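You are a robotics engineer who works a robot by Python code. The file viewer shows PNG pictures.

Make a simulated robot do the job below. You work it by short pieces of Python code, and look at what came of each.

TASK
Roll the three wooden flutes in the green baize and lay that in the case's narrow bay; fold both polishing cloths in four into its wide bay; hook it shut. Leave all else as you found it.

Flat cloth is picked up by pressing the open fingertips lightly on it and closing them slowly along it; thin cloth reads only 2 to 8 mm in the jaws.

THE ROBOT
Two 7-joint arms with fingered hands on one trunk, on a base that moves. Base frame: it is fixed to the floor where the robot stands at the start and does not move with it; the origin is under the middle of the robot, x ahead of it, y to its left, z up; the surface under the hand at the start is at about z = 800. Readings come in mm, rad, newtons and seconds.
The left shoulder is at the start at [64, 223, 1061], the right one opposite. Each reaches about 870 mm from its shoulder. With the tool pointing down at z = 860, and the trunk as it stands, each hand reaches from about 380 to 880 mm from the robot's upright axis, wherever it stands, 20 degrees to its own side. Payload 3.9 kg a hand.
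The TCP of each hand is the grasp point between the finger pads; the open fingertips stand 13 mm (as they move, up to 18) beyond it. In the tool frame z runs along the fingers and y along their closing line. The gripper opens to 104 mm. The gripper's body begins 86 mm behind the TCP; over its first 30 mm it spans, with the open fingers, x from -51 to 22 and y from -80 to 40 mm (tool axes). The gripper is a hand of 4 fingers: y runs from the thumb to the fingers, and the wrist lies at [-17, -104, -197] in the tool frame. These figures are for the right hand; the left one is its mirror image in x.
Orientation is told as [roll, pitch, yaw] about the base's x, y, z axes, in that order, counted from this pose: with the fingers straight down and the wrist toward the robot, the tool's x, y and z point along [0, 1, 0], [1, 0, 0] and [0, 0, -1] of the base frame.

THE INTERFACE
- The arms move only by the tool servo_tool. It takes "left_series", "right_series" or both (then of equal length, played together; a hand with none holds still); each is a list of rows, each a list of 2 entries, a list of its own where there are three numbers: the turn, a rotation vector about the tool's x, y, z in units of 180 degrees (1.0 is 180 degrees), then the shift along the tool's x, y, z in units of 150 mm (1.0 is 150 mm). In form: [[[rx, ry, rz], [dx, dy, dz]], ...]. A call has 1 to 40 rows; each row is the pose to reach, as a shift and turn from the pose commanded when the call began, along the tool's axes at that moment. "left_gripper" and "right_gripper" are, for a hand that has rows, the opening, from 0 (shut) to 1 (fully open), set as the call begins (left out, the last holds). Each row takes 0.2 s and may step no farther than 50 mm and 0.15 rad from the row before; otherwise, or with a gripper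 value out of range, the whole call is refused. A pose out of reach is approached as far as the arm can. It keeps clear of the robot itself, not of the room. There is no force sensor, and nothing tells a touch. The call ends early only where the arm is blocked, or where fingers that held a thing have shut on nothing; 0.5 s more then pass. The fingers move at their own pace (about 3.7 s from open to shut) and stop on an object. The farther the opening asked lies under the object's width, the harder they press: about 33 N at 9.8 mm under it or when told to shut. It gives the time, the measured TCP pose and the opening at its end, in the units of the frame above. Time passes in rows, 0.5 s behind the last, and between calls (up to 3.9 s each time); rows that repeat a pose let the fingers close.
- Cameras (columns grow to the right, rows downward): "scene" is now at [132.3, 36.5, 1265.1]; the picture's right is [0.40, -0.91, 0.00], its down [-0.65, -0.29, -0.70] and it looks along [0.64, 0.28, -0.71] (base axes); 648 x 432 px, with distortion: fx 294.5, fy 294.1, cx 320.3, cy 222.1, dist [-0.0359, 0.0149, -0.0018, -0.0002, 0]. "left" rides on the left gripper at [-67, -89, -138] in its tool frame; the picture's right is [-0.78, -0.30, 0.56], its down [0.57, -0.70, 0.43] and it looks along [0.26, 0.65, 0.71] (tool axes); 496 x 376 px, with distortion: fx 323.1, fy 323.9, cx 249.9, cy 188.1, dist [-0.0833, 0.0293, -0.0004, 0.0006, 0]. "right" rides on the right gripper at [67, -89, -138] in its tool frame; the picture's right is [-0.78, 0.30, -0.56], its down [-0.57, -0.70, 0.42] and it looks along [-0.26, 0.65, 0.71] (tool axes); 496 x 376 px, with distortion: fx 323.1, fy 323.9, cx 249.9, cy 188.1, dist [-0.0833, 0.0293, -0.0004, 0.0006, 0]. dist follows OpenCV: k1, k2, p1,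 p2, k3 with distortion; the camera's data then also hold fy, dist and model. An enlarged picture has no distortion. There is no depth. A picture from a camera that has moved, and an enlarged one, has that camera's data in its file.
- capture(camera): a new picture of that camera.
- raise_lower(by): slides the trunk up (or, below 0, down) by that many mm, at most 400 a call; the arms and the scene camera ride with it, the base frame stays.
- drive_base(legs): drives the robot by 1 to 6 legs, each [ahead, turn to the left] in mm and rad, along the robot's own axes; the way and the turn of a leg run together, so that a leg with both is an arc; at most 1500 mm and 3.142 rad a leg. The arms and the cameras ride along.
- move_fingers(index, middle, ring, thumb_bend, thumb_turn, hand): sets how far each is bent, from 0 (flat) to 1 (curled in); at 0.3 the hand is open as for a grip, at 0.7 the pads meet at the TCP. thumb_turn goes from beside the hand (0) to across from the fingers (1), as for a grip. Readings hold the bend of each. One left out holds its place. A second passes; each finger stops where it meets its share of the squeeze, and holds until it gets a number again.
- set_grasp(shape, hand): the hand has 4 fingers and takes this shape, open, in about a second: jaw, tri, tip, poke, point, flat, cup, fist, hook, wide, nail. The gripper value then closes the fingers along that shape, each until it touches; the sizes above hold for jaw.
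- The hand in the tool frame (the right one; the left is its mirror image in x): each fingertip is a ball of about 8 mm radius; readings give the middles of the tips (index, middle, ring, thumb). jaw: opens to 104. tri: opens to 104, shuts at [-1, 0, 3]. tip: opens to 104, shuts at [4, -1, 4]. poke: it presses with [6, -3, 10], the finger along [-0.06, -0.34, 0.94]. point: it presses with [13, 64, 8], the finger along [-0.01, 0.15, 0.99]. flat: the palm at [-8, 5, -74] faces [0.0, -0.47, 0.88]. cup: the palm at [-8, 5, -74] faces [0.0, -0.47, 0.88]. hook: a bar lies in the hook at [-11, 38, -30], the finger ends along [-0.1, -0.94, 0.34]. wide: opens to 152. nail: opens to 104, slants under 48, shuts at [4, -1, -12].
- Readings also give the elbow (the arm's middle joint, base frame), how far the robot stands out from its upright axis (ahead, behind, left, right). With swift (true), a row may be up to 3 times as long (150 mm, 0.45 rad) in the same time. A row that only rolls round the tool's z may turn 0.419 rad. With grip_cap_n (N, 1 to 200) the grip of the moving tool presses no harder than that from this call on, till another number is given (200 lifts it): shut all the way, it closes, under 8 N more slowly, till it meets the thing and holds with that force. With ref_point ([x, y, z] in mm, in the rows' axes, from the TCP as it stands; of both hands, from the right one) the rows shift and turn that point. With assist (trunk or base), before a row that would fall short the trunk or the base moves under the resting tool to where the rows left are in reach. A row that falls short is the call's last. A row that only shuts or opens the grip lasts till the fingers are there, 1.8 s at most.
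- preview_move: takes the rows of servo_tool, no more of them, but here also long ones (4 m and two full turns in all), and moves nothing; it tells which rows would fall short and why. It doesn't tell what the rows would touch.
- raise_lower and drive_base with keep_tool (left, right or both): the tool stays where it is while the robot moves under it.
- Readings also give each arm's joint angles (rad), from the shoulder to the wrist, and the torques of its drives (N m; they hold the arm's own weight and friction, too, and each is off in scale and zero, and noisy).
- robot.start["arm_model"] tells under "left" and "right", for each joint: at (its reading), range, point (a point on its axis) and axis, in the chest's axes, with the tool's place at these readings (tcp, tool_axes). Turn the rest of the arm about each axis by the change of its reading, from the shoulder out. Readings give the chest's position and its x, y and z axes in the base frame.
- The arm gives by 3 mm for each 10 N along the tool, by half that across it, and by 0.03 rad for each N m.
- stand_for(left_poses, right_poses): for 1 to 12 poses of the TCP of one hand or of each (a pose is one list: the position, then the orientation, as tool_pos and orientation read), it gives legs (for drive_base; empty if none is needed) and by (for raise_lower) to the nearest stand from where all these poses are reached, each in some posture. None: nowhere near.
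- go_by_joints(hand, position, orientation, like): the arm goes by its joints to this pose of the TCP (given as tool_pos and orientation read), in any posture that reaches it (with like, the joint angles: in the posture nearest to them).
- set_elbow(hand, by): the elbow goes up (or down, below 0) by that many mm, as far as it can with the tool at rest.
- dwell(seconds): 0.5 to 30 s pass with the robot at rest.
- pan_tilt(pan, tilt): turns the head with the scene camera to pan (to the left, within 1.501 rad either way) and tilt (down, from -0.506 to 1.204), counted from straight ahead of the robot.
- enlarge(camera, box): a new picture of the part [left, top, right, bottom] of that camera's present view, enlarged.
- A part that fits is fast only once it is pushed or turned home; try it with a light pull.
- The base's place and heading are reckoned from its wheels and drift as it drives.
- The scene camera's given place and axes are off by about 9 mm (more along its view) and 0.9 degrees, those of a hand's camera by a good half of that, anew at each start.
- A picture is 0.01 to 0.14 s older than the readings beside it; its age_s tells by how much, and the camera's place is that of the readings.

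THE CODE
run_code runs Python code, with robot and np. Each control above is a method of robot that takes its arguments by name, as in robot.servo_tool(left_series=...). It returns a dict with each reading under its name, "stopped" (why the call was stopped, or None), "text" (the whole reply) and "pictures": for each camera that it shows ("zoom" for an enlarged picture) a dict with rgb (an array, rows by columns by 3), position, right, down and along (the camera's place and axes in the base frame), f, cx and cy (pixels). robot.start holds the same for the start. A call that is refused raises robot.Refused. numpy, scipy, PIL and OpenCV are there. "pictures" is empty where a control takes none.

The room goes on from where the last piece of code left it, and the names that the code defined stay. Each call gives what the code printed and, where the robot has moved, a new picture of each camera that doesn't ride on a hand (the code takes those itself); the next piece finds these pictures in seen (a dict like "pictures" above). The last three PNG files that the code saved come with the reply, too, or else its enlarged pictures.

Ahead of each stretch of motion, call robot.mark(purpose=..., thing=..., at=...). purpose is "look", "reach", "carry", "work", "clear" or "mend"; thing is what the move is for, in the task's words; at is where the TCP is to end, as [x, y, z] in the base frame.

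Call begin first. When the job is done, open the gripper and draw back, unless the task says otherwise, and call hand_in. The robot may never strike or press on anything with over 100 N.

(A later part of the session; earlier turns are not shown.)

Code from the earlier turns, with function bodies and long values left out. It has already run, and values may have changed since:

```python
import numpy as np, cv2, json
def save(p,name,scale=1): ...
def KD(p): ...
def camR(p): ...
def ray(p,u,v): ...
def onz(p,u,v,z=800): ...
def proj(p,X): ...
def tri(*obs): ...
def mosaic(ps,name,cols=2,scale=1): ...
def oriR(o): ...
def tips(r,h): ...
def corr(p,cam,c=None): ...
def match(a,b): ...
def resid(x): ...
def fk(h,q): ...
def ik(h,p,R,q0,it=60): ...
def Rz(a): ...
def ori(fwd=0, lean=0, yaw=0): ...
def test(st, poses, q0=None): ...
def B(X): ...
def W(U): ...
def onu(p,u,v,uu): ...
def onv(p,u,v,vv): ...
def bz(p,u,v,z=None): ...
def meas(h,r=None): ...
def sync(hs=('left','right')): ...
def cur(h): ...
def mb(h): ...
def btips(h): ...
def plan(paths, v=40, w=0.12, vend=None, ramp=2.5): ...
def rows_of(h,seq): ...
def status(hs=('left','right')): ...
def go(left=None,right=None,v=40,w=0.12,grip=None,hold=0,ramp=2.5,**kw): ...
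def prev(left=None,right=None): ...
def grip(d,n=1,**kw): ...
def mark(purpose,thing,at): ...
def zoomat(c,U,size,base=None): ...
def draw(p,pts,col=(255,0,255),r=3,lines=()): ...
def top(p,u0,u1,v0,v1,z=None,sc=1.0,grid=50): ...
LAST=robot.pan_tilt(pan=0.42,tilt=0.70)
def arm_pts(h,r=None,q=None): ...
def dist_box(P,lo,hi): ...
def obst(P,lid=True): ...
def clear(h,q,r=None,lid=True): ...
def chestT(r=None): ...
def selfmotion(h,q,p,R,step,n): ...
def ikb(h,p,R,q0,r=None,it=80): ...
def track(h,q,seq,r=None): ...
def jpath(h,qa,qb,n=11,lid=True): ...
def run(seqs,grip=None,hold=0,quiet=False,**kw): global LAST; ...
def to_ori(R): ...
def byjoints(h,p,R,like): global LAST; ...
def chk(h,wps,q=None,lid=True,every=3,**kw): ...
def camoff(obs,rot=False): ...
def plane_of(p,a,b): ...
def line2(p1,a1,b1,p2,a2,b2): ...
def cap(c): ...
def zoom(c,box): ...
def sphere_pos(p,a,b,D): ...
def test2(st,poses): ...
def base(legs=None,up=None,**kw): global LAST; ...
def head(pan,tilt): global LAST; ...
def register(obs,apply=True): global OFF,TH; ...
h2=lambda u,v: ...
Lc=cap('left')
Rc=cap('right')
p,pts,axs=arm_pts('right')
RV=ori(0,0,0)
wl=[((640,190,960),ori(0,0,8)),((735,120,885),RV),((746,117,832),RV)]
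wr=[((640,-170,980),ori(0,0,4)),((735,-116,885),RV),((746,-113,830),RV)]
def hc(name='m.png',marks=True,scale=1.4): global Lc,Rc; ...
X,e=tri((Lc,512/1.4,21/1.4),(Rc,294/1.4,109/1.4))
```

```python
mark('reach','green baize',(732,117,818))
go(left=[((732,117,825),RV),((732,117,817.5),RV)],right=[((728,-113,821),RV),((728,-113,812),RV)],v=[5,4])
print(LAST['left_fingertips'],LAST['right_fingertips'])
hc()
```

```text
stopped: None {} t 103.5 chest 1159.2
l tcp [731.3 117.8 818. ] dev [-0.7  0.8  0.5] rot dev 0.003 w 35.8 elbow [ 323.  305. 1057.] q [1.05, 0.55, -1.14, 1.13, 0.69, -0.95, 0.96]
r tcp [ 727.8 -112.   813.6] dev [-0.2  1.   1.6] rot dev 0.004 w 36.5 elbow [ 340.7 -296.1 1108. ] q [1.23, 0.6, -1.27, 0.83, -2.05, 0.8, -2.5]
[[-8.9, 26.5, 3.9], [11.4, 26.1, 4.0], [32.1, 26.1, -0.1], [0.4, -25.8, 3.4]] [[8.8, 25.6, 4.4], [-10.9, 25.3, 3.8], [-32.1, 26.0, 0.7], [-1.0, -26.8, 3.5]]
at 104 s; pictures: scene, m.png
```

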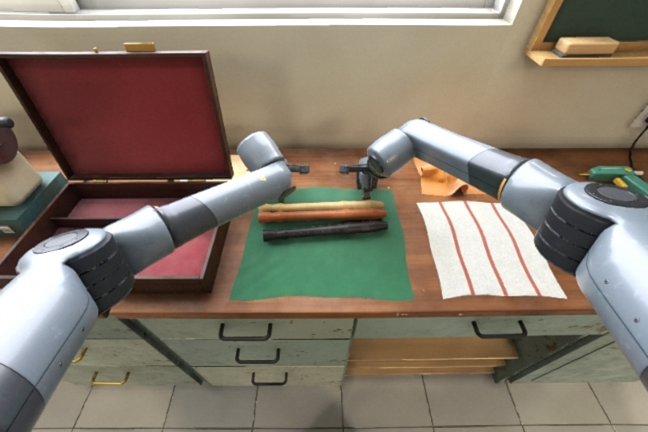

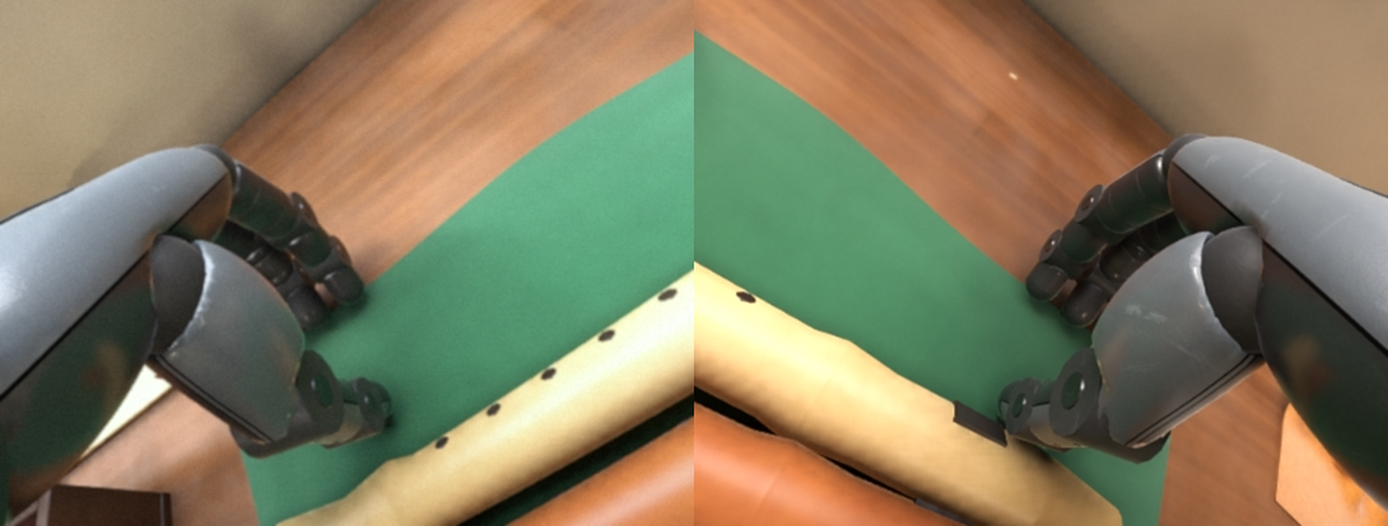

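```python
run({'left':[((731.5,117,815),RV)],'right':[((728,-113,811.5),RV)]})
mark('work','green baize',(731.5,117,815))
grip({'left':0,'right':0},8)
print(LAST['left_fingertips'],LAST['right_fingertips'])
A=zoom('left',[170,170,336,296]); Bq=zoom('right',[160,170,326,296]); mosaic([A,Bq],'m.png',scale=1.3)
```

```text
stopped: None {} t 104.3 chest 1159.2
l tcp [731.3 117.7 817.7] dev [-0.2  0.7  2.7] rot dev 0.006 w 36.0 elbow [ 323.  305. 1056.] q [1.05, 0.55, -1.14, 1.13, 0.68, -0.94, 0.97]
r tcp [ 727.8 -111.9  813.8] dev [-0.2  1.1  2.3] rot dev 0.005 w 36.0 elbow [ 340.7 -296.1 1108. ] q [1.24, 0.6, -1.27, 0.82, -2.05, 0.79, -2.5]
stopped: None {} t 107.9 chest 1159.1
l tcp [730.2 117.1 819. ] dev [-1.3  0.1  4. ] rot dev 0.004 w 0.0 elbow [ 323.   305.  1057.1] q [1.05, 0.55, -1.14, 1.13, 0.69, -0.95, 0.96]
r tcp [ 726.7 -111.2  814.8] dev [-1.3  1.8  3.3] rot dev 0.003 w 0.0 elbow [ 340.7 -296.1 1108. ] q [1.24, 0.6, -1.27, 0.82, -2.04, 0.8, -2.5]
[[-7.5, 1.4, 3.2], [11.1, 3.1, 5.3], [28.4, 1.3, 0.4], [2.7, -4.3, 2.1]] [[7.7, 0.5, 2.2], [-11.0, 5.6, 4.6], [-28.5, 1.1, -0.1], [-1.1, -7.3, 2.6]]
at 109 s; pictures: scene, m.png
```

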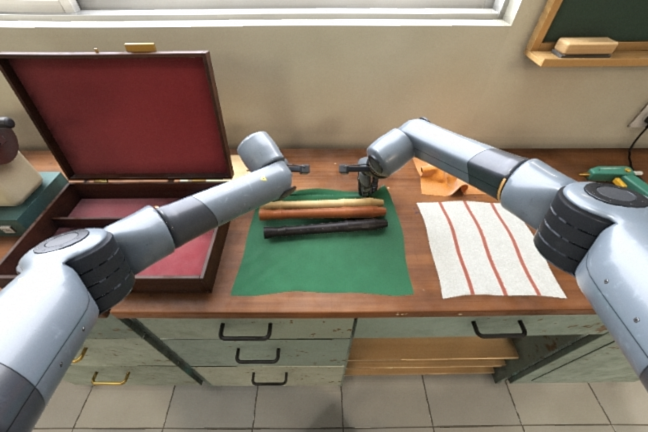

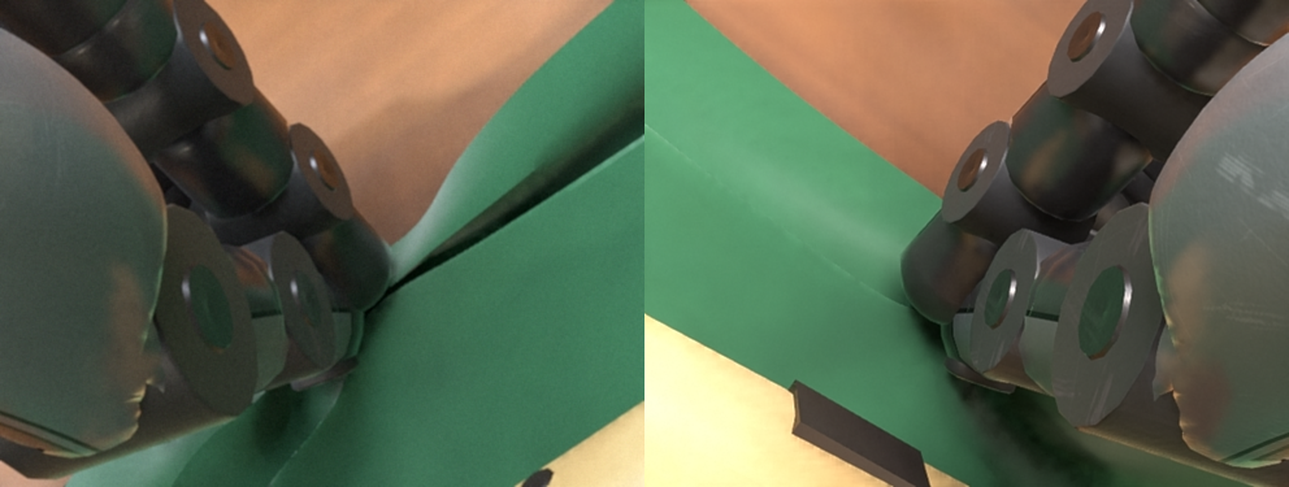

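```python
go(left=[((729,117,840),RV)],right=[((726,-113,836),RV)],v=10)
print(LAST['left_fingertips'],LAST['right_fingertips'])
hc()
S=cap('scene'); Zs=zoomat('scene',(700,0,830),220,S); save(Zs,'z.png',1.5)
```

```text
stopped: None {} t 115.3 chest 1159.1
l tcp [728.9 117.3 839.7] dev [-0.1  0.3 -0.3] rot dev 0.003 w 0.0 elbow [ 323.8  313.2 1063.9] q [1.06, 0.58, -1.12, 1.19, 0.7, -1.0, 0.96]
r tcp [ 726.1 -112.6  836.8] dev [0.1 0.4 0.8] rot dev 0.003 w 0.0 elbow [ 340.3 -305.6 1120. ] q [1.26, 0.64, -1.27, 0.89, -2.04, 0.84, -2.49]
[[-7.4, 5.0, 3.7], [10.6, 3.2, 3.9], [29.4, 4.1, 0.3], [1.0, -5.5, 2.5]] [[6.1, -2.9, 1.4], [-11.7, 6.8, 6.2], [-28.5, 1.1, -0.1], [-3.8, 1.2, 0.2]]
at 115 s; pictures: scene, m.png, z.png
```

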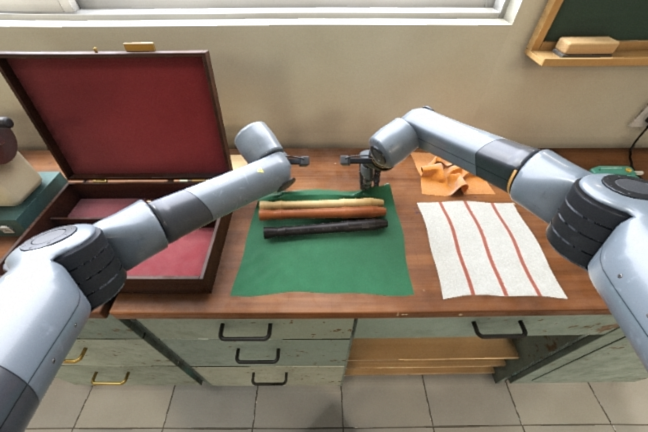

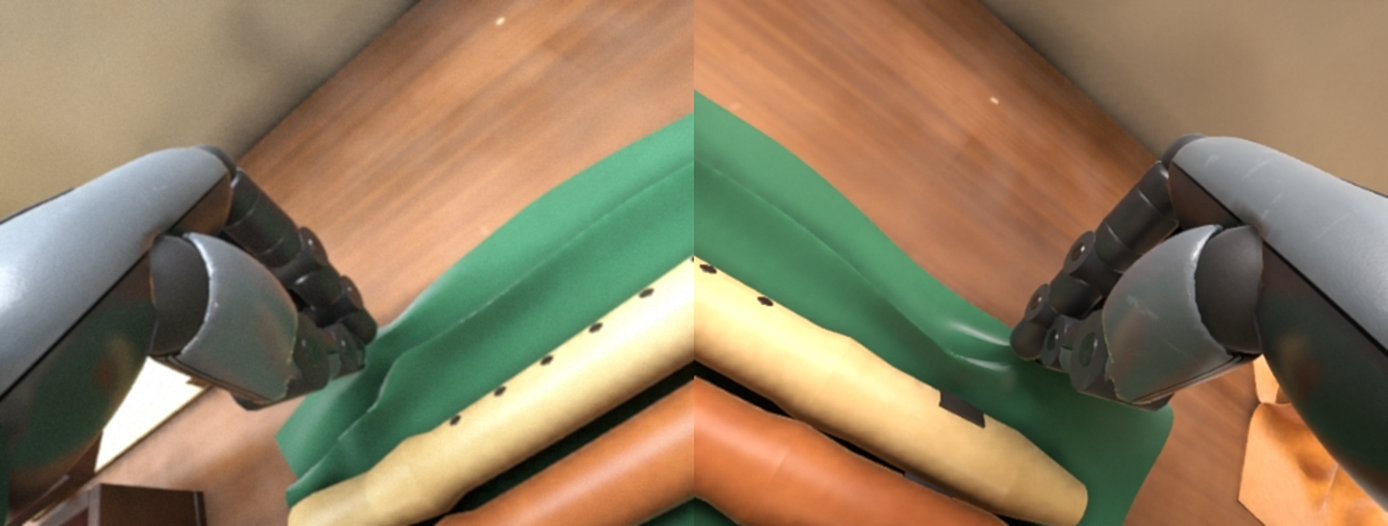

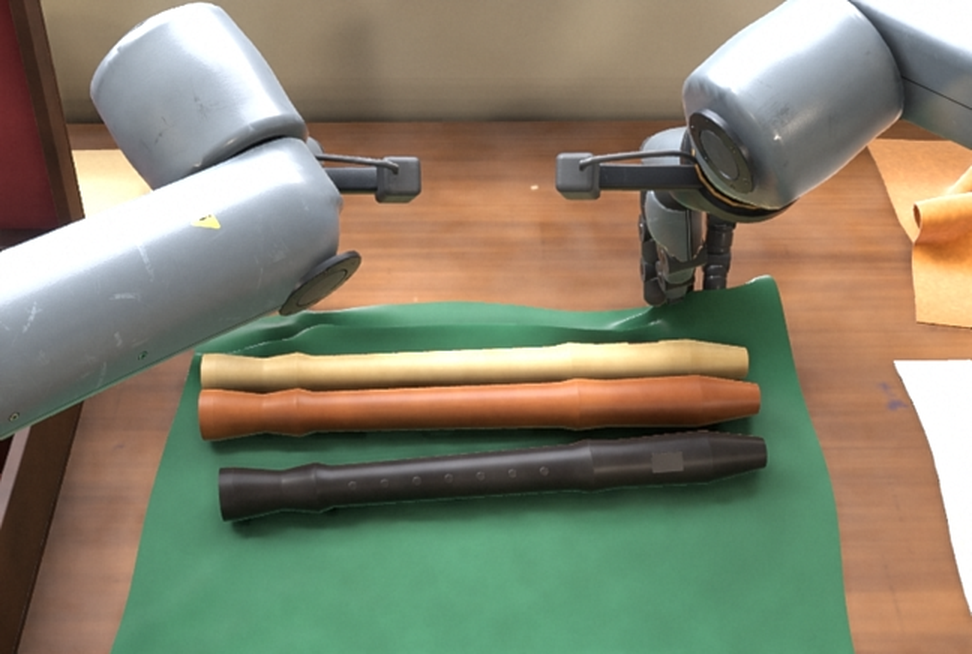

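```python
mark('work','green baize',(655,117,866))
go(left=[((715,116,862),RV),((685,116,872),RV),((655,116,866),RV)],right=[((712,-112,858),RV),((682,-112,868),RV),((652,-112,862),RV)],v=14)
hc()
S=cap('scene'); Zs=zoomat('scene',(650,0,830),220,S); save(Zs,'z.png',1.5)
```

```text
stopped: None {} t 117.5 chest 1158.2
l tcp [655.3 116.4 865.6] dev [ 0.3  0.4 -0.4] rot dev 0.003 w 0.0 elbow [ 293.3  372.3 1063. ] q [0.96, 0.78, -1.08, 1.64, 0.63, -1.17, 1.12]
r tcp [ 652.5 -111.2  862.2] dev [0.5 0.8 0.2] rot dev 0.002 w 0.0 elbow [ 317.  -366.5 1146. ] q [1.26, 0.89, -1.31, 1.37, -2.13, 0.96, -2.21]
at 118 s; pictures: scene, m.png, z.png
```

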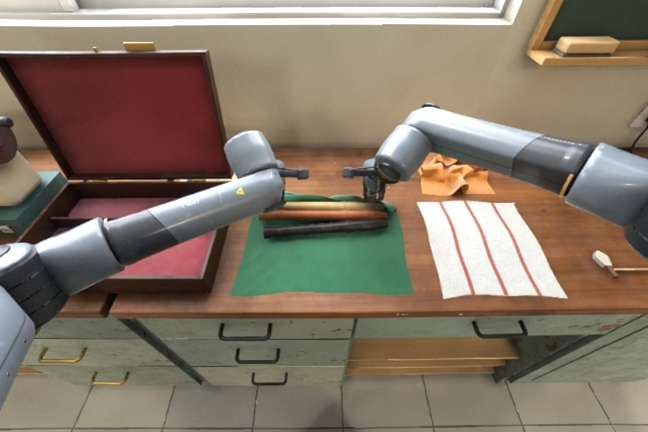

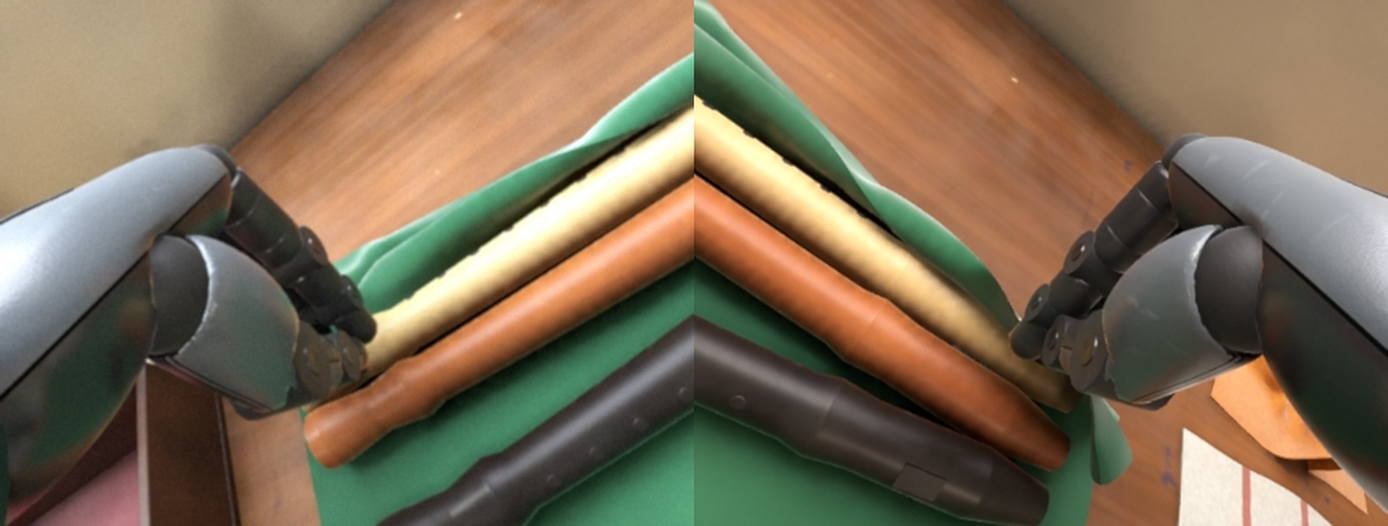

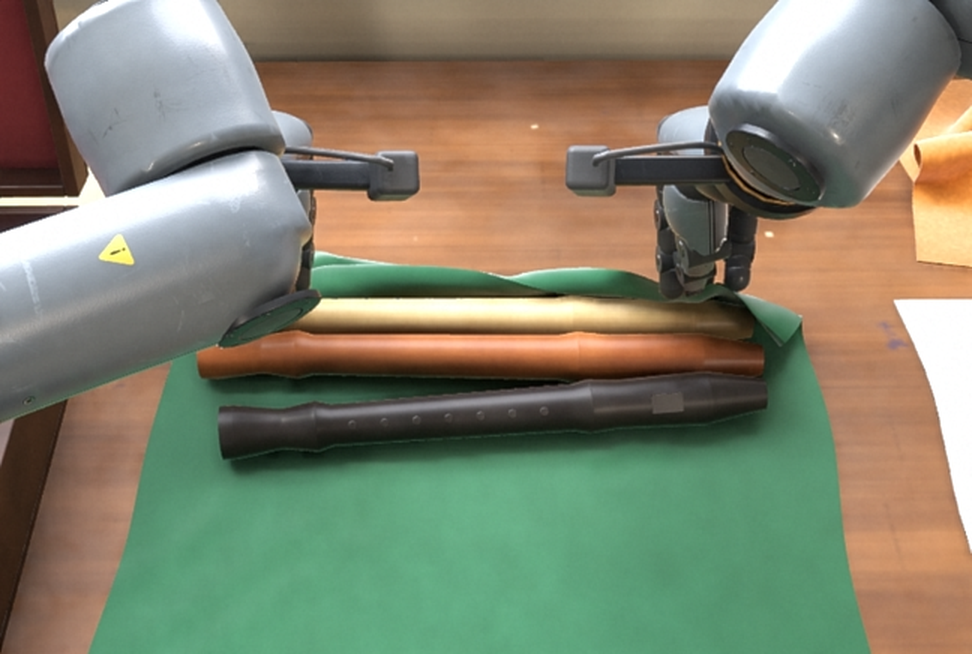

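```python
A=zoom('left',[170,150,336,276]); Bq=zoom('right',[170,170,336,296]); mosaic([A,Bq],'m.png',scale=1.3)
Z=zoomat('scene',(660,-130,840),80,S); save(Z,'z.png',1.5)
print(LAST['left_fingertips'],LAST['right_fingertips'])
for n,a,b in [('orange',(199,358),(764,360)),('black',(222,432),(766,393)),('yellow',(320,315),(750,322))]: print(n,bz(Zs,a[0]/1.5,a[1]/1.5,815),bz(Zs,b[0]/1.5,b[1]/1.5,815))
```

```text
[[-7.4, 5.0, 3.7], [11.0, 5.0, 4.0], [29.4, 4.1, 0.3], [2.4, -4.7, 0.3]] [[6.1, -2.9, 1.4], [-11.7, 6.8, 6.2], [-28.5, 1.1, -0.1], [-3.8, 1.2, 0.2]]
orange [641.3 165.  815. ] [ 636.8 -158.3  815. ]
black [586.2 145.2 815. ] [ 611.7 -155.5  815. ]
yellow [675.3  98.  815. ] [ 667.2 -154.9  815. ]
at 118 s; pictures: m.png, z.png
```

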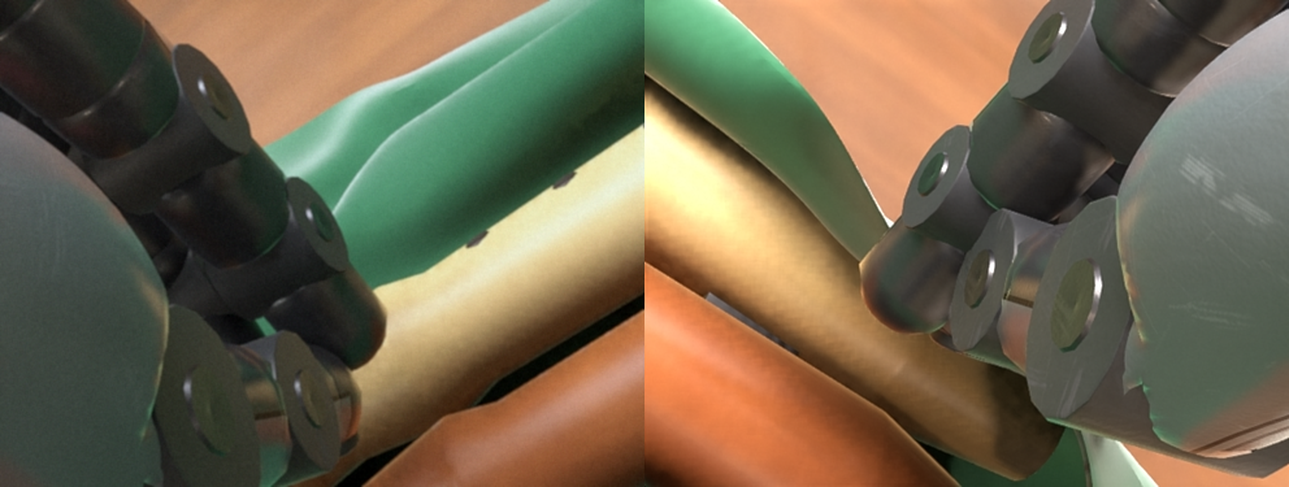

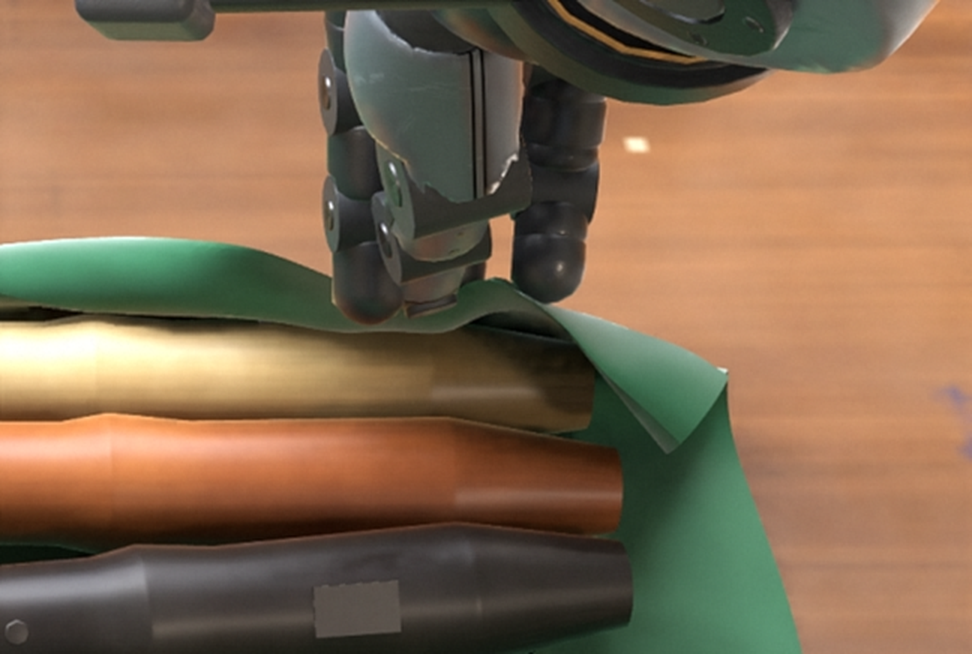

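```python
go(left=[((625,116,868),RV)],right=[((622,-112,864),RV)],v=14)
hc()
S=cap('scene'); Zs=zoomat('scene',(650,0,830),220,S); save(Zs,'z.png',1.5)
```

```text
stopped: None {} t 119.1 chest 1158.2
l tcp [624.9 116.2 867.7] dev [-0.1  0.2 -0.3] rot dev 0.003 w 0.0 elbow [ 280.2  388.7 1059. ] q [0.9, 0.84, -1.07, 1.78, 0.6, -1.22, 1.17]
r tcp [ 622.6 -111.1  864. ] dev [0.6 0.9 0. ] rot dev 0.000 w 0.0 elbow [ 306.4 -382.6 1150.9] q [1.26, 0.96, -1.31, 1.52, -2.16, 1.0, -2.13]
at 119 s; pictures: scene, m.png, z.png
```

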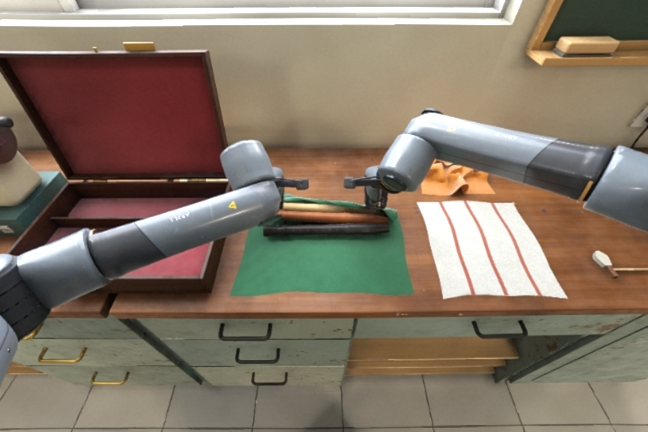

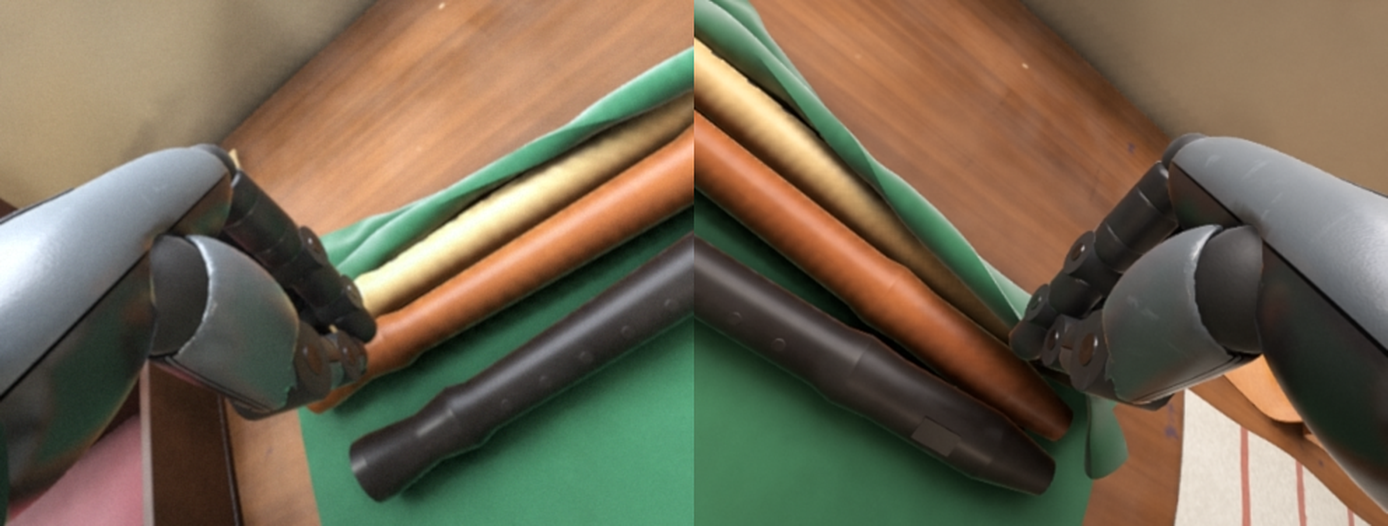

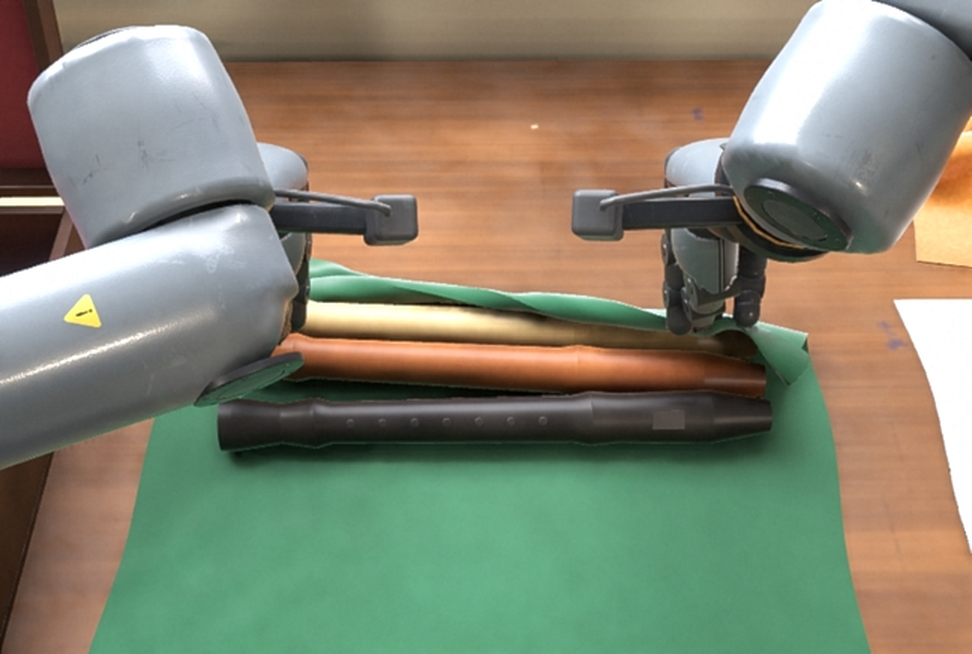

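```python
mark('mend','green baize',(715,125,880))
go(left=[((660,120,880),RV),((715,125,880),RV)],v=30,grip={'left':45})
Lc=cap('left'); save(Lc,'l.png',2)
S=cap('scene'); Zs=zoomat('scene',(690,80,830),130,S); save(Zs,'z.png',1.5)
```

```text
stopped: None {} t 120.6 chest 1158.3
l tcp [715.  125.2 879.7] dev [ 0.   0.2 -0.3] rot dev 0.003 w 44.8 elbow [ 319.5  338.3 1077.9] q [1.07, 0.68, -1.08, 1.35, 0.74, -1.09, 0.97]
at 121 s; pictures: scene, l.png, z.png
```

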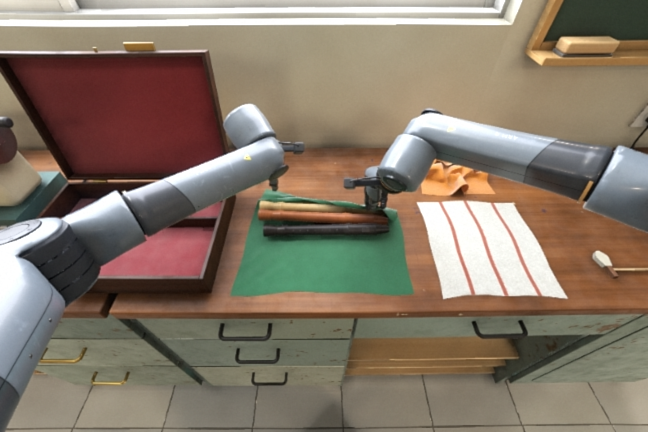

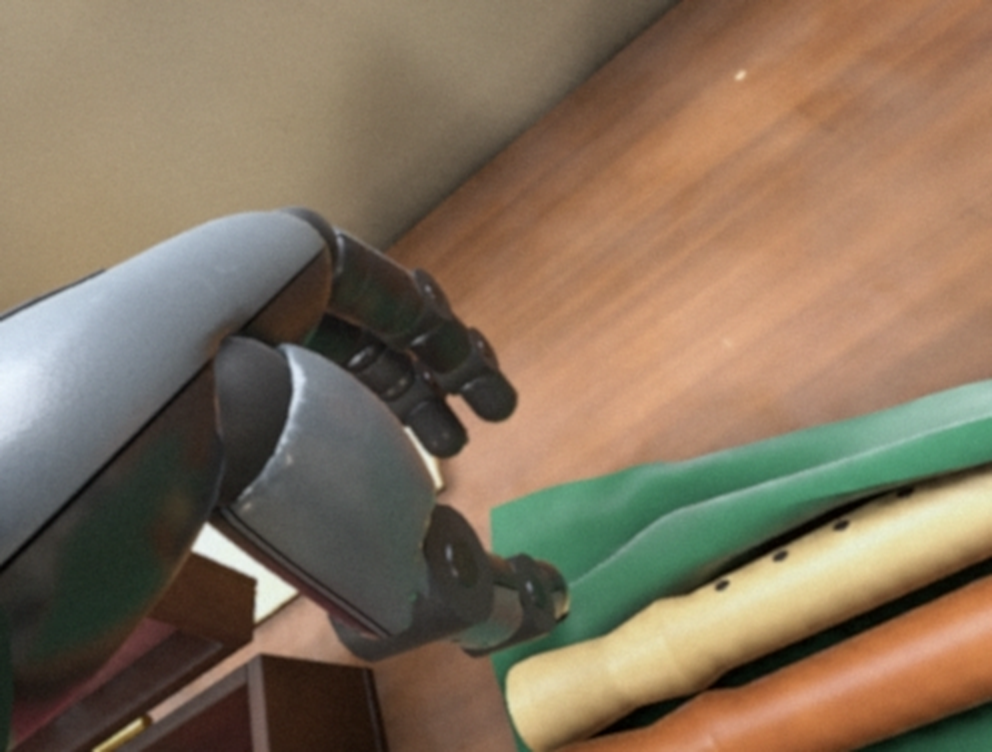

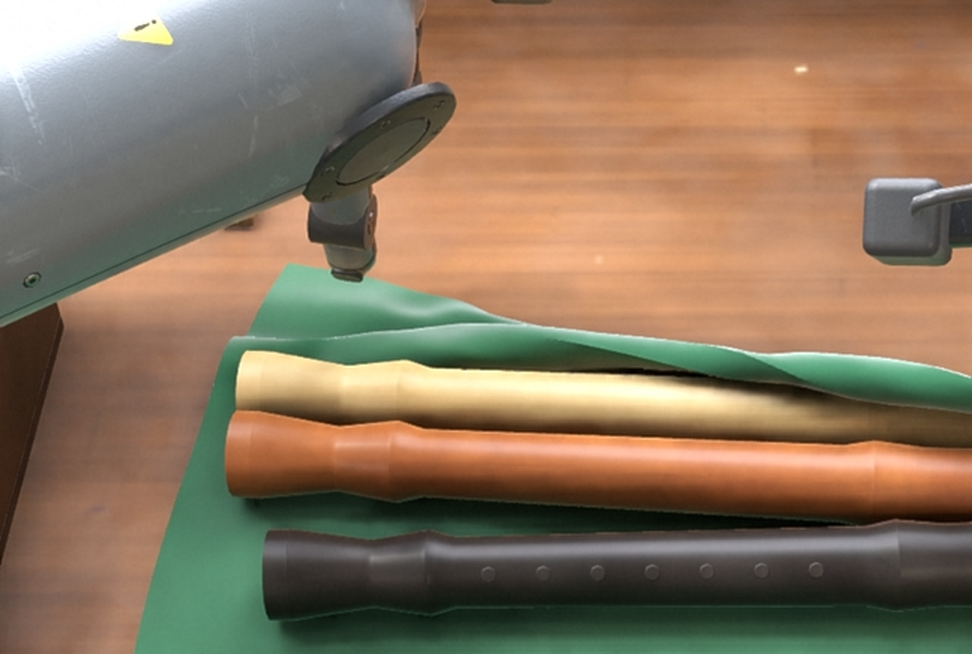

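```python
Rc=cap('right')
print('corner',bz(Lc,491/2,508/2,805),bz(Zs,287/1.5,265/1.5,799))
for a in [(560,484),(640,465),(800,431),(900,403),(990,380)]: print('hem',[bz(Lc,a[0]/2,a[1]/2,z) for z in (805,815,825)])
for a in [(570,586),(680,510),(800,474),(900,443),(990,415)]: print('crest',[bz(Lc,a[0]/2,a[1]/2,z) for z in (815,825,835)])
for a in [(385,281),(450,298),(525,323)]: print('hem scene',[bz(Zs,a[0]/1.5,a[1]/1.5,z) for z in (799,809,819)])
for a in [(240,337),(470,323),(600,335),(770,355)]: print('crest scene',[bz(Zs,a[0]/1.5,a[1]/1.5,z) for z in (809,819,829)])
print('yellow foot',bz(Zs,238/1.5,385/1.5,815))
A=zoom('left',[230,170,496,372]); Bq=zoom('right',[0,0,266,202]); mosaic([A,Bq],'m.png',scale=1.3)
```

```text
corner [758.1 162.3 805. ] [758. 162. 799.]
hem [array([749.6, 130.9, 805. ]), array([743.6, 127.5, 815. ]), array([737.6, 124. , 825. ])]
hem [array([737.6,  99.9, 805. ]), array([732.2,  97.9, 815. ]), array([726.8,  96. , 825. ])]
hem [array([715.9,  48.3, 805. ]), array([711.5,  48.9, 815. ]), array([707.1,  49.4, 825. ])]
hem [array([706.1,  19.8, 805. ]), array([702.1,  21.7, 815. ]), array([698.2,  23.6, 825. ])]
hem [array([697.5,  -2.9, 805. ]), array([694.,   0., 815.]), array([690.5,   3. , 825. ])]
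crest [array([708.1, 139.1, 815. ]), array([703.9, 135.1, 825. ]), array([699.7, 131.1, 835. ])]
crest [array([710.6,  93.6, 815. ]), array([706.3,  91.8, 825. ]), array([702. ,  90.1, 835. ])]
crest [array([700. ,  56.5, 815. ]), array([696.2,  56.6, 825. ]), array([692.4,  56.8, 835. ])]
crest [array([692.3,  29.1, 815. ]), array([688.9,  30.6, 825. ]), array([685.5,  32.1, 835. ])]
crest [array([685.9,   6.7, 815. ]), array([682.8,   9.3, 825. ]), array([679.8,  11.9, 835. ])]
hem scene [array([748.7, 124.1, 799. ]), array([737.8, 122.1, 809. ]), array([726.9, 120.1, 819. ])]
hem scene [array([739.2,  99.1, 799. ]), array([728.4,  97.5, 809. ]), array([717.6,  96. , 819. ])]
hem scene [array([725.4,  70.5, 799. ]), array([714.9,  69.5, 809. ]), array([704.4,  68.4, 819. ])]
crest scene [array([708.6, 171.8, 809. ]), array([698.2, 168.9, 819. ]), array([687.8, 166. , 829. ])]
crest scene [array([715.1,  89.4, 809. ]), array([704.6,  88. , 819. ]), array([694. ,  86.6, 829. ])]
crest scene [array([708.4,  42.2, 809. ]), array([698. ,  41.7, 819. ]), array([687.6,  41.1, 829. ])]
crest scene [array([697.5, -18.7, 809. ]), array([687.3, -18.1, 819. ]), array([677.1, -17.6, 829. ])]
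yellow foot [678.3 167.6 815. ]
at 121 s; pictures: m.png
```

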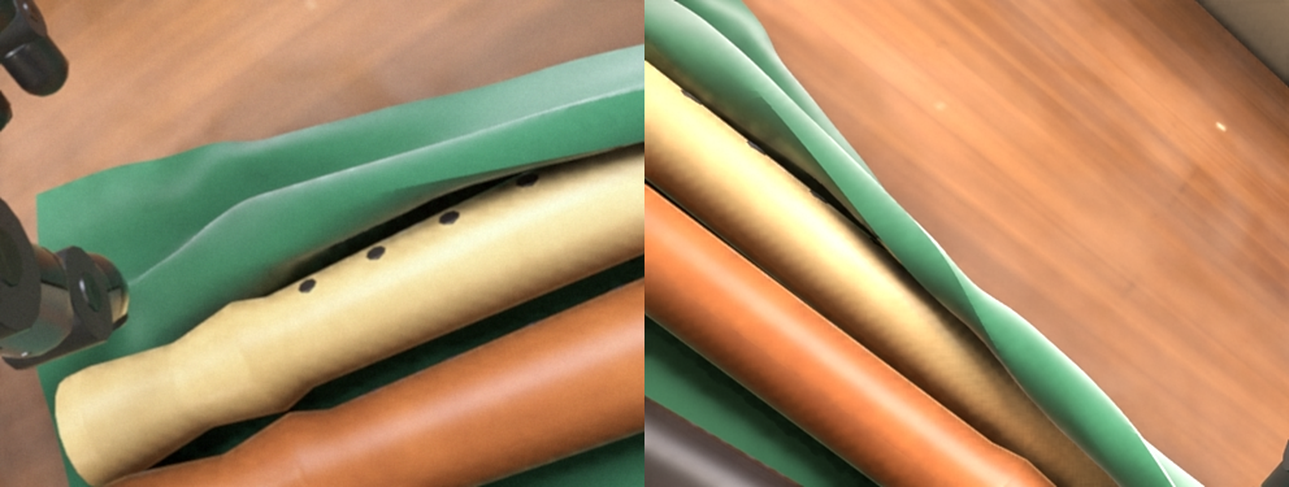

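```python
RL=ori(-4,0,-15); P=np.array([725,139.,815.5])
mark('mend','green baize',P)
go(left=[(P+[3,0,22],RL),(P+[1,0,8],RL),(P,RL)],v=[25,10,5],grip={'left':28})
A=zoom('left',[170,170,336,296])
print(LAST['left_fingertips'])
yv=RL[:,1]*[1,1,0]
run({'left':[(P-yv*d,RL) for d in (2.5,5)]},{'left':16})
Bq=zoom('left',[170,170,336,296]); mosaic([A,Bq],'m.png',scale=1.3)
print(LAST['left_fingertips'])
```

```text
stopped: None {} t 122.4 chest 1158.6
l tcp [725.6 139.6 818.9] dev [0.6 0.6 3.4] rot dev 0.009 w 26.7 elbow [ 322.1  320.1 1065.9] q [1.06, 0.61, -1.1, 1.11, 0.96, -0.89, 0.52]
[[-9.1, 20.3, 4.0], [10.6, 21.5, 3.5], [31.2, 21.2, 0.2], [0.6, -21.3, 3.2]]
stopped: None {} t 123.3 chest 1158.4
l tcp [720.3 140.8 816.5] dev [0.2 0.5 1. ] rot dev 0.004 w 14.4 elbow [ 318.7  325.6 1065. ] q [1.05, 0.62, -1.1, 1.15, 0.95, -0.9, 0.54]
[[-7.5, 9.5, 2.1], [10.7, 10.5, 1.7], [30.6, 11.4, -0.4], [-0.1, -2.5, -2.0]]
at 124 s; pictures: scene, m.png
```

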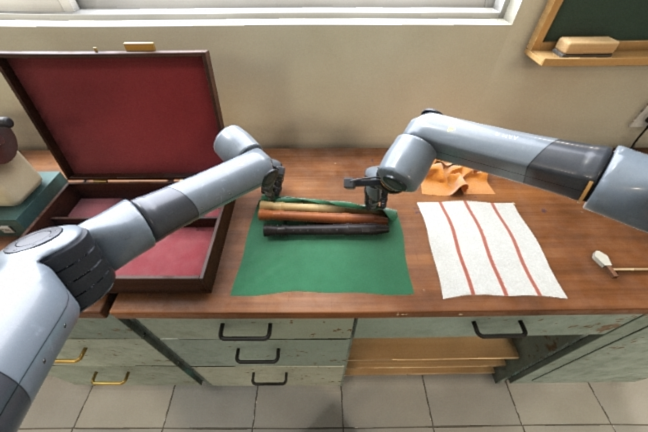

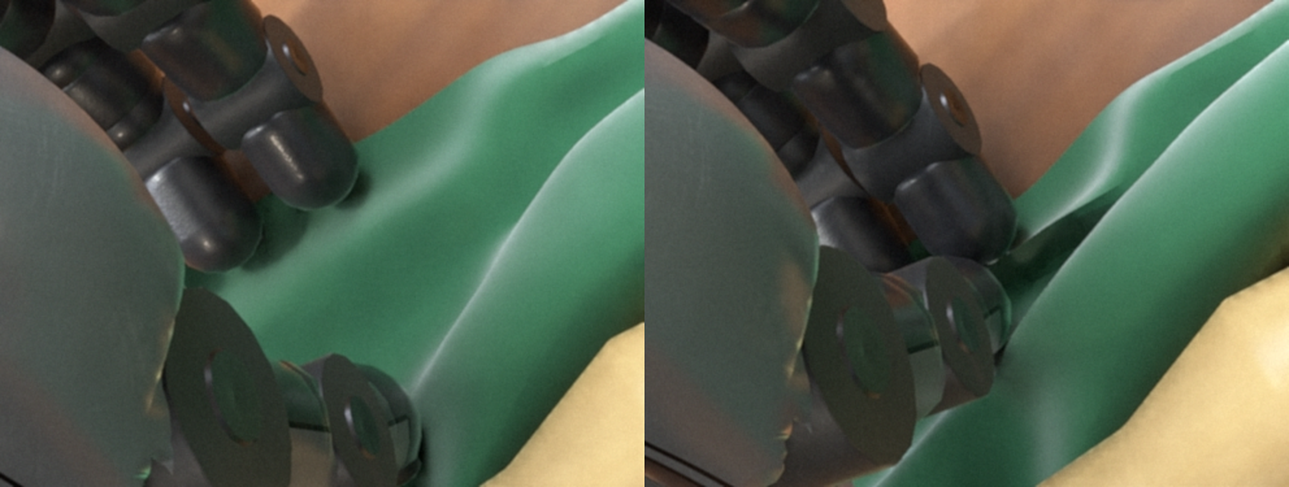

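```python
p,R=cur('left')
run({'left':[(p,R)]*2+[(p+[0,0,z],R) for z in (4,9,14,18)]},{'left':0})
print(LAST['left_fingertips'])
A=zoom('left',[170,170,370,322]); S=cap('scene'); Zs=zoomat('scene',(710,130,830),90,S); mosaic([A,Zs],'m.png',scale=1.1)
```

```text
stopped: None {} t 126.2 chest 1158.4
l tcp [719.9 141.  833.4] dev [-0.3  0.7 -0.1] rot dev 0.000 w 0.0 elbow [ 319.3  329.7 1070.9] q [1.06, 0.65, -1.08, 1.18, 0.96, -0.94, 0.54]
[[-6.8, 1.3, 0.4], [11.0, 8.2, 3.9], [30.2, 2.7, 0.5], [4.0, 3.7, -2.1]]
at 126 s; pictures: scene, m.png
```

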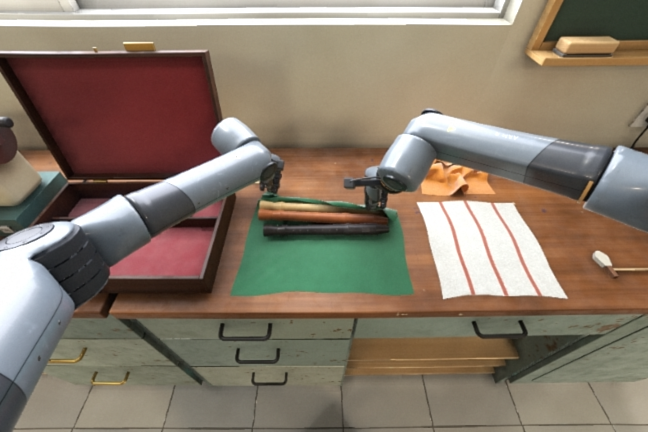

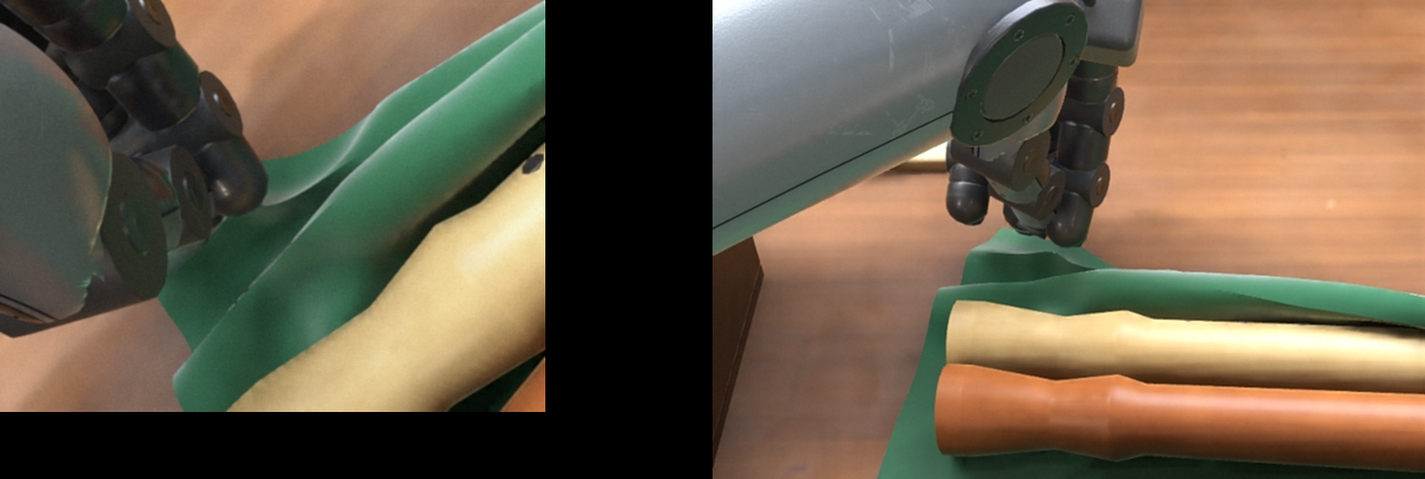

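```python
mark('work','green baize',(635,160,858))
go(left=[((714,148,856),ori(-4,0,-12)),((690,155,866),ori(-4,0,-7)),((660,159,863),ori(-4,0,-2)),((635,160,858),ori(-4,0,0))],v=11)
print(LAST['left_fingertips'])
hc()
S=cap('scene'); Zs=zoomat('scene',(650,0,830),220,S); save(Zs,'z.png',1.5)
```

```text
stopped: stopped in row 3 (left hand): the held thing left the tool; the commanded pose is now the measured one {'stopped in row 3 (left hand)': 'the held thing left the tool; the commanded pose is now the measured one'} t 127.0 chest 1158.7
l tcp [717.2 146.4 850.5] dev [ 82.2 -13.6  -7.5] rot dev 0.225 w 0.8 elbow [ 319.   340.6 1080.2] q [1.08, 0.69, -1.09, 1.24, 0.96, -0.96, 0.61]
[[-6.7, 6.1, 5.4], [10.4, 9.4, 5.3], [30.2, 3.7, 0.6], [2.9, -3.4, -1.4]]
at 127 s; pictures: scene, m.png, z.png
```

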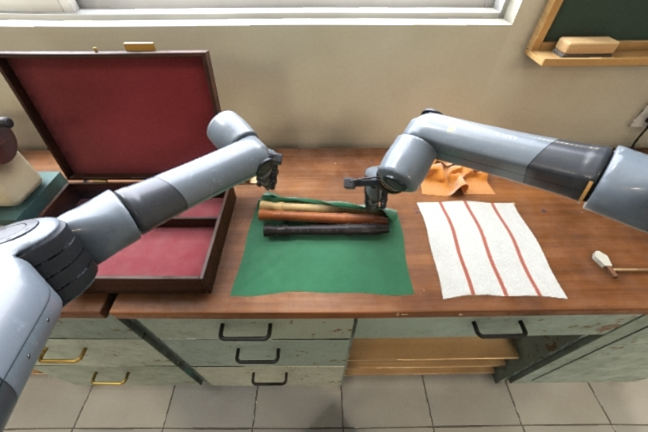

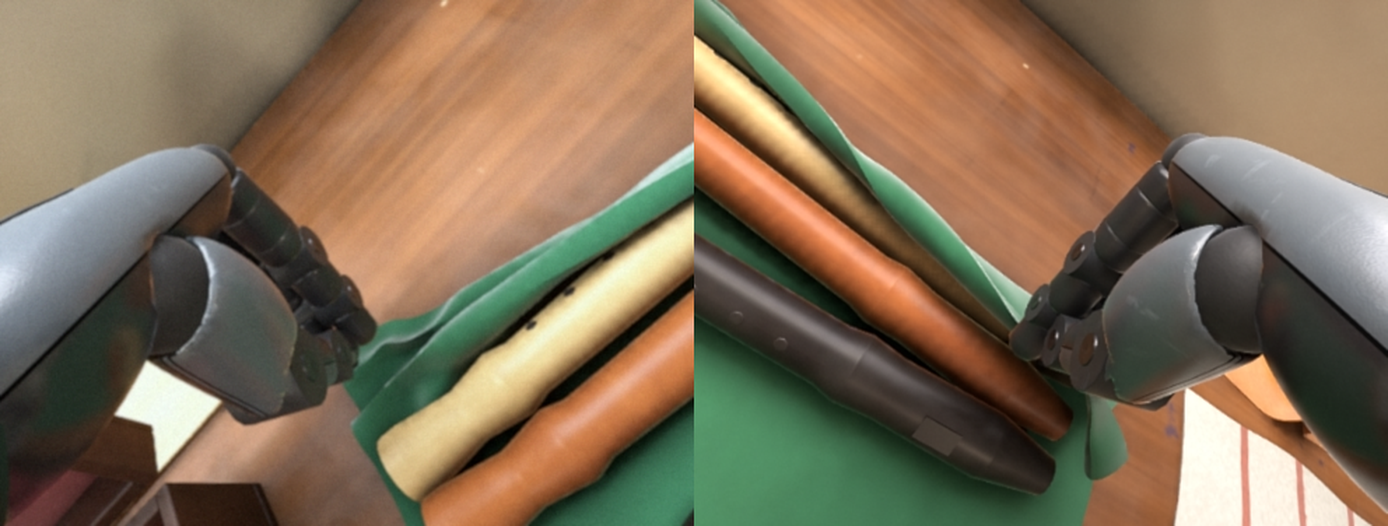

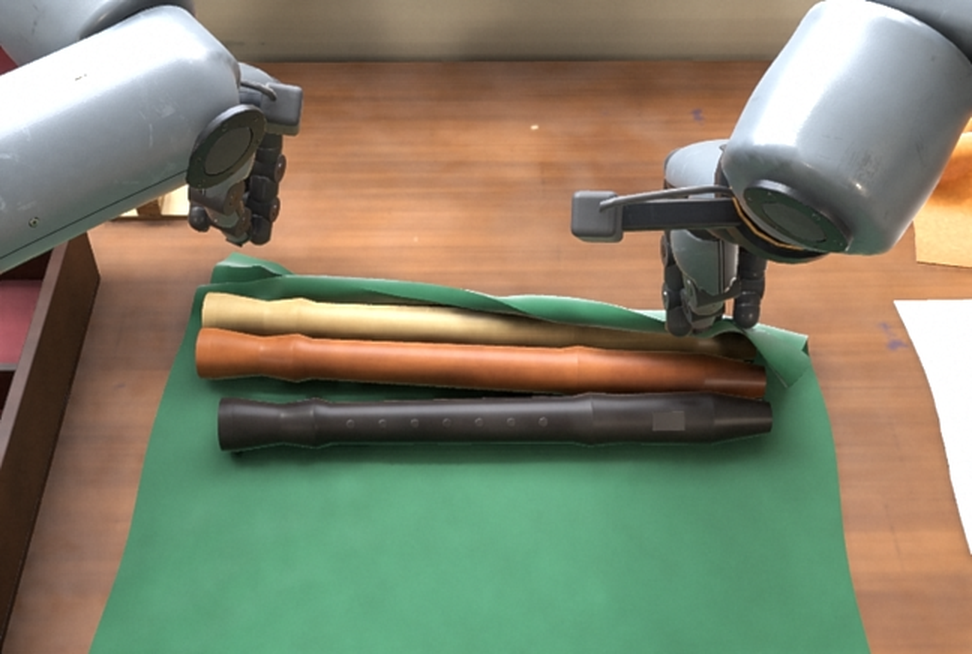

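```python
A=zoom('left',[210,190,376,316]); Z=zoomat('scene',(715,140,815),60,S); mosaic([A,Z],'m.png',scale=1.2)
```

```text
at 127 s; pictures: m.png
```

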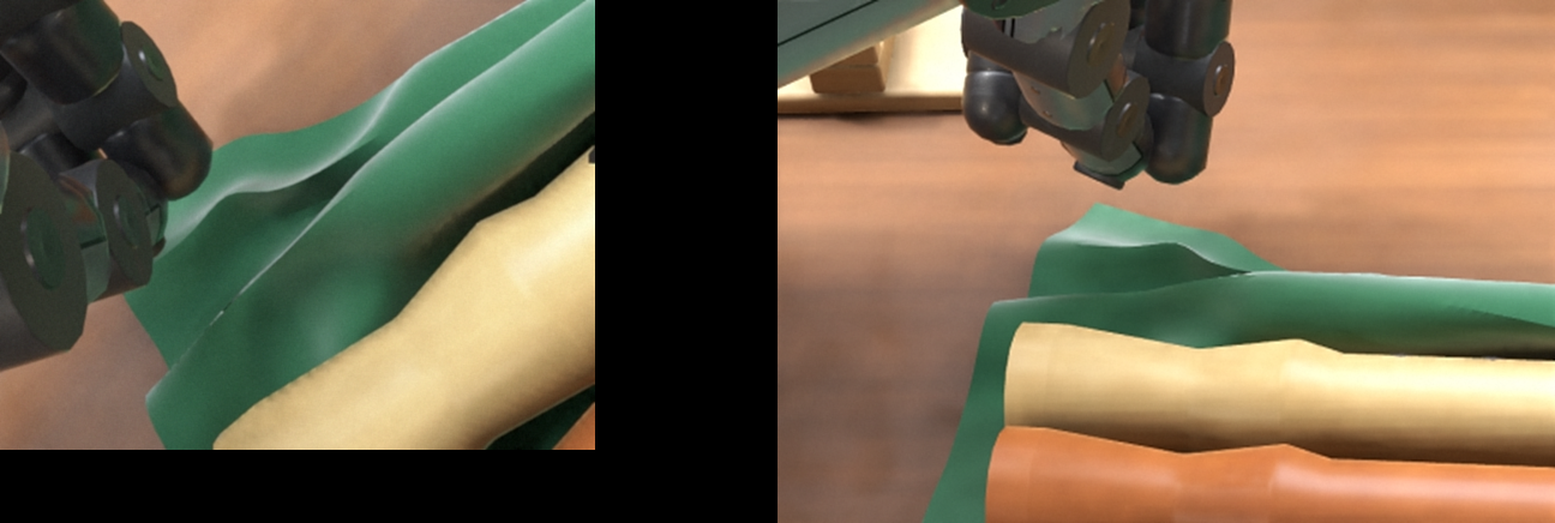

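```python
RL=ori(0,0,-8); P=np.array([716,137.,815.5])
mark('mend','green baize',P)
go(left=[(P+[3,0,32],ori(-8,0,-8)),(P+[1.5,0,14],ori(-6,0,-8)),(P,RL)],v=[8,8,5],grip={'left':30})
A=zoom('left',[170,170,370,322]); S=cap('scene'); Zs=zoomat('scene',(710,130,830),90,S); mosaic([A,Zs],'m.png',scale=1.1)
print(LAST['left_fingertips'],LAST['left_bend'])
```

```text
stopped: None {} t 129.0 chest 1158.7
l tcp [716.3 136.4 817.9] dev [ 0.3 -0.6  2.4] rot dev 0.004 w 29.8 elbow [ 310.9  336.1 1057. ] q [1.01, 0.65, -1.12, 1.25, 0.76, -0.9, 0.81]
[[-9.4, 23.2, 3.2], [10.6, 21.7, 4.5], [30.3, 23.3, -0.5], [0.5, -23.9, 2.8]] [0.59, 0.59, 0.58, 0.59, 1.0]
at 130 s; pictures: scene, m.png
```

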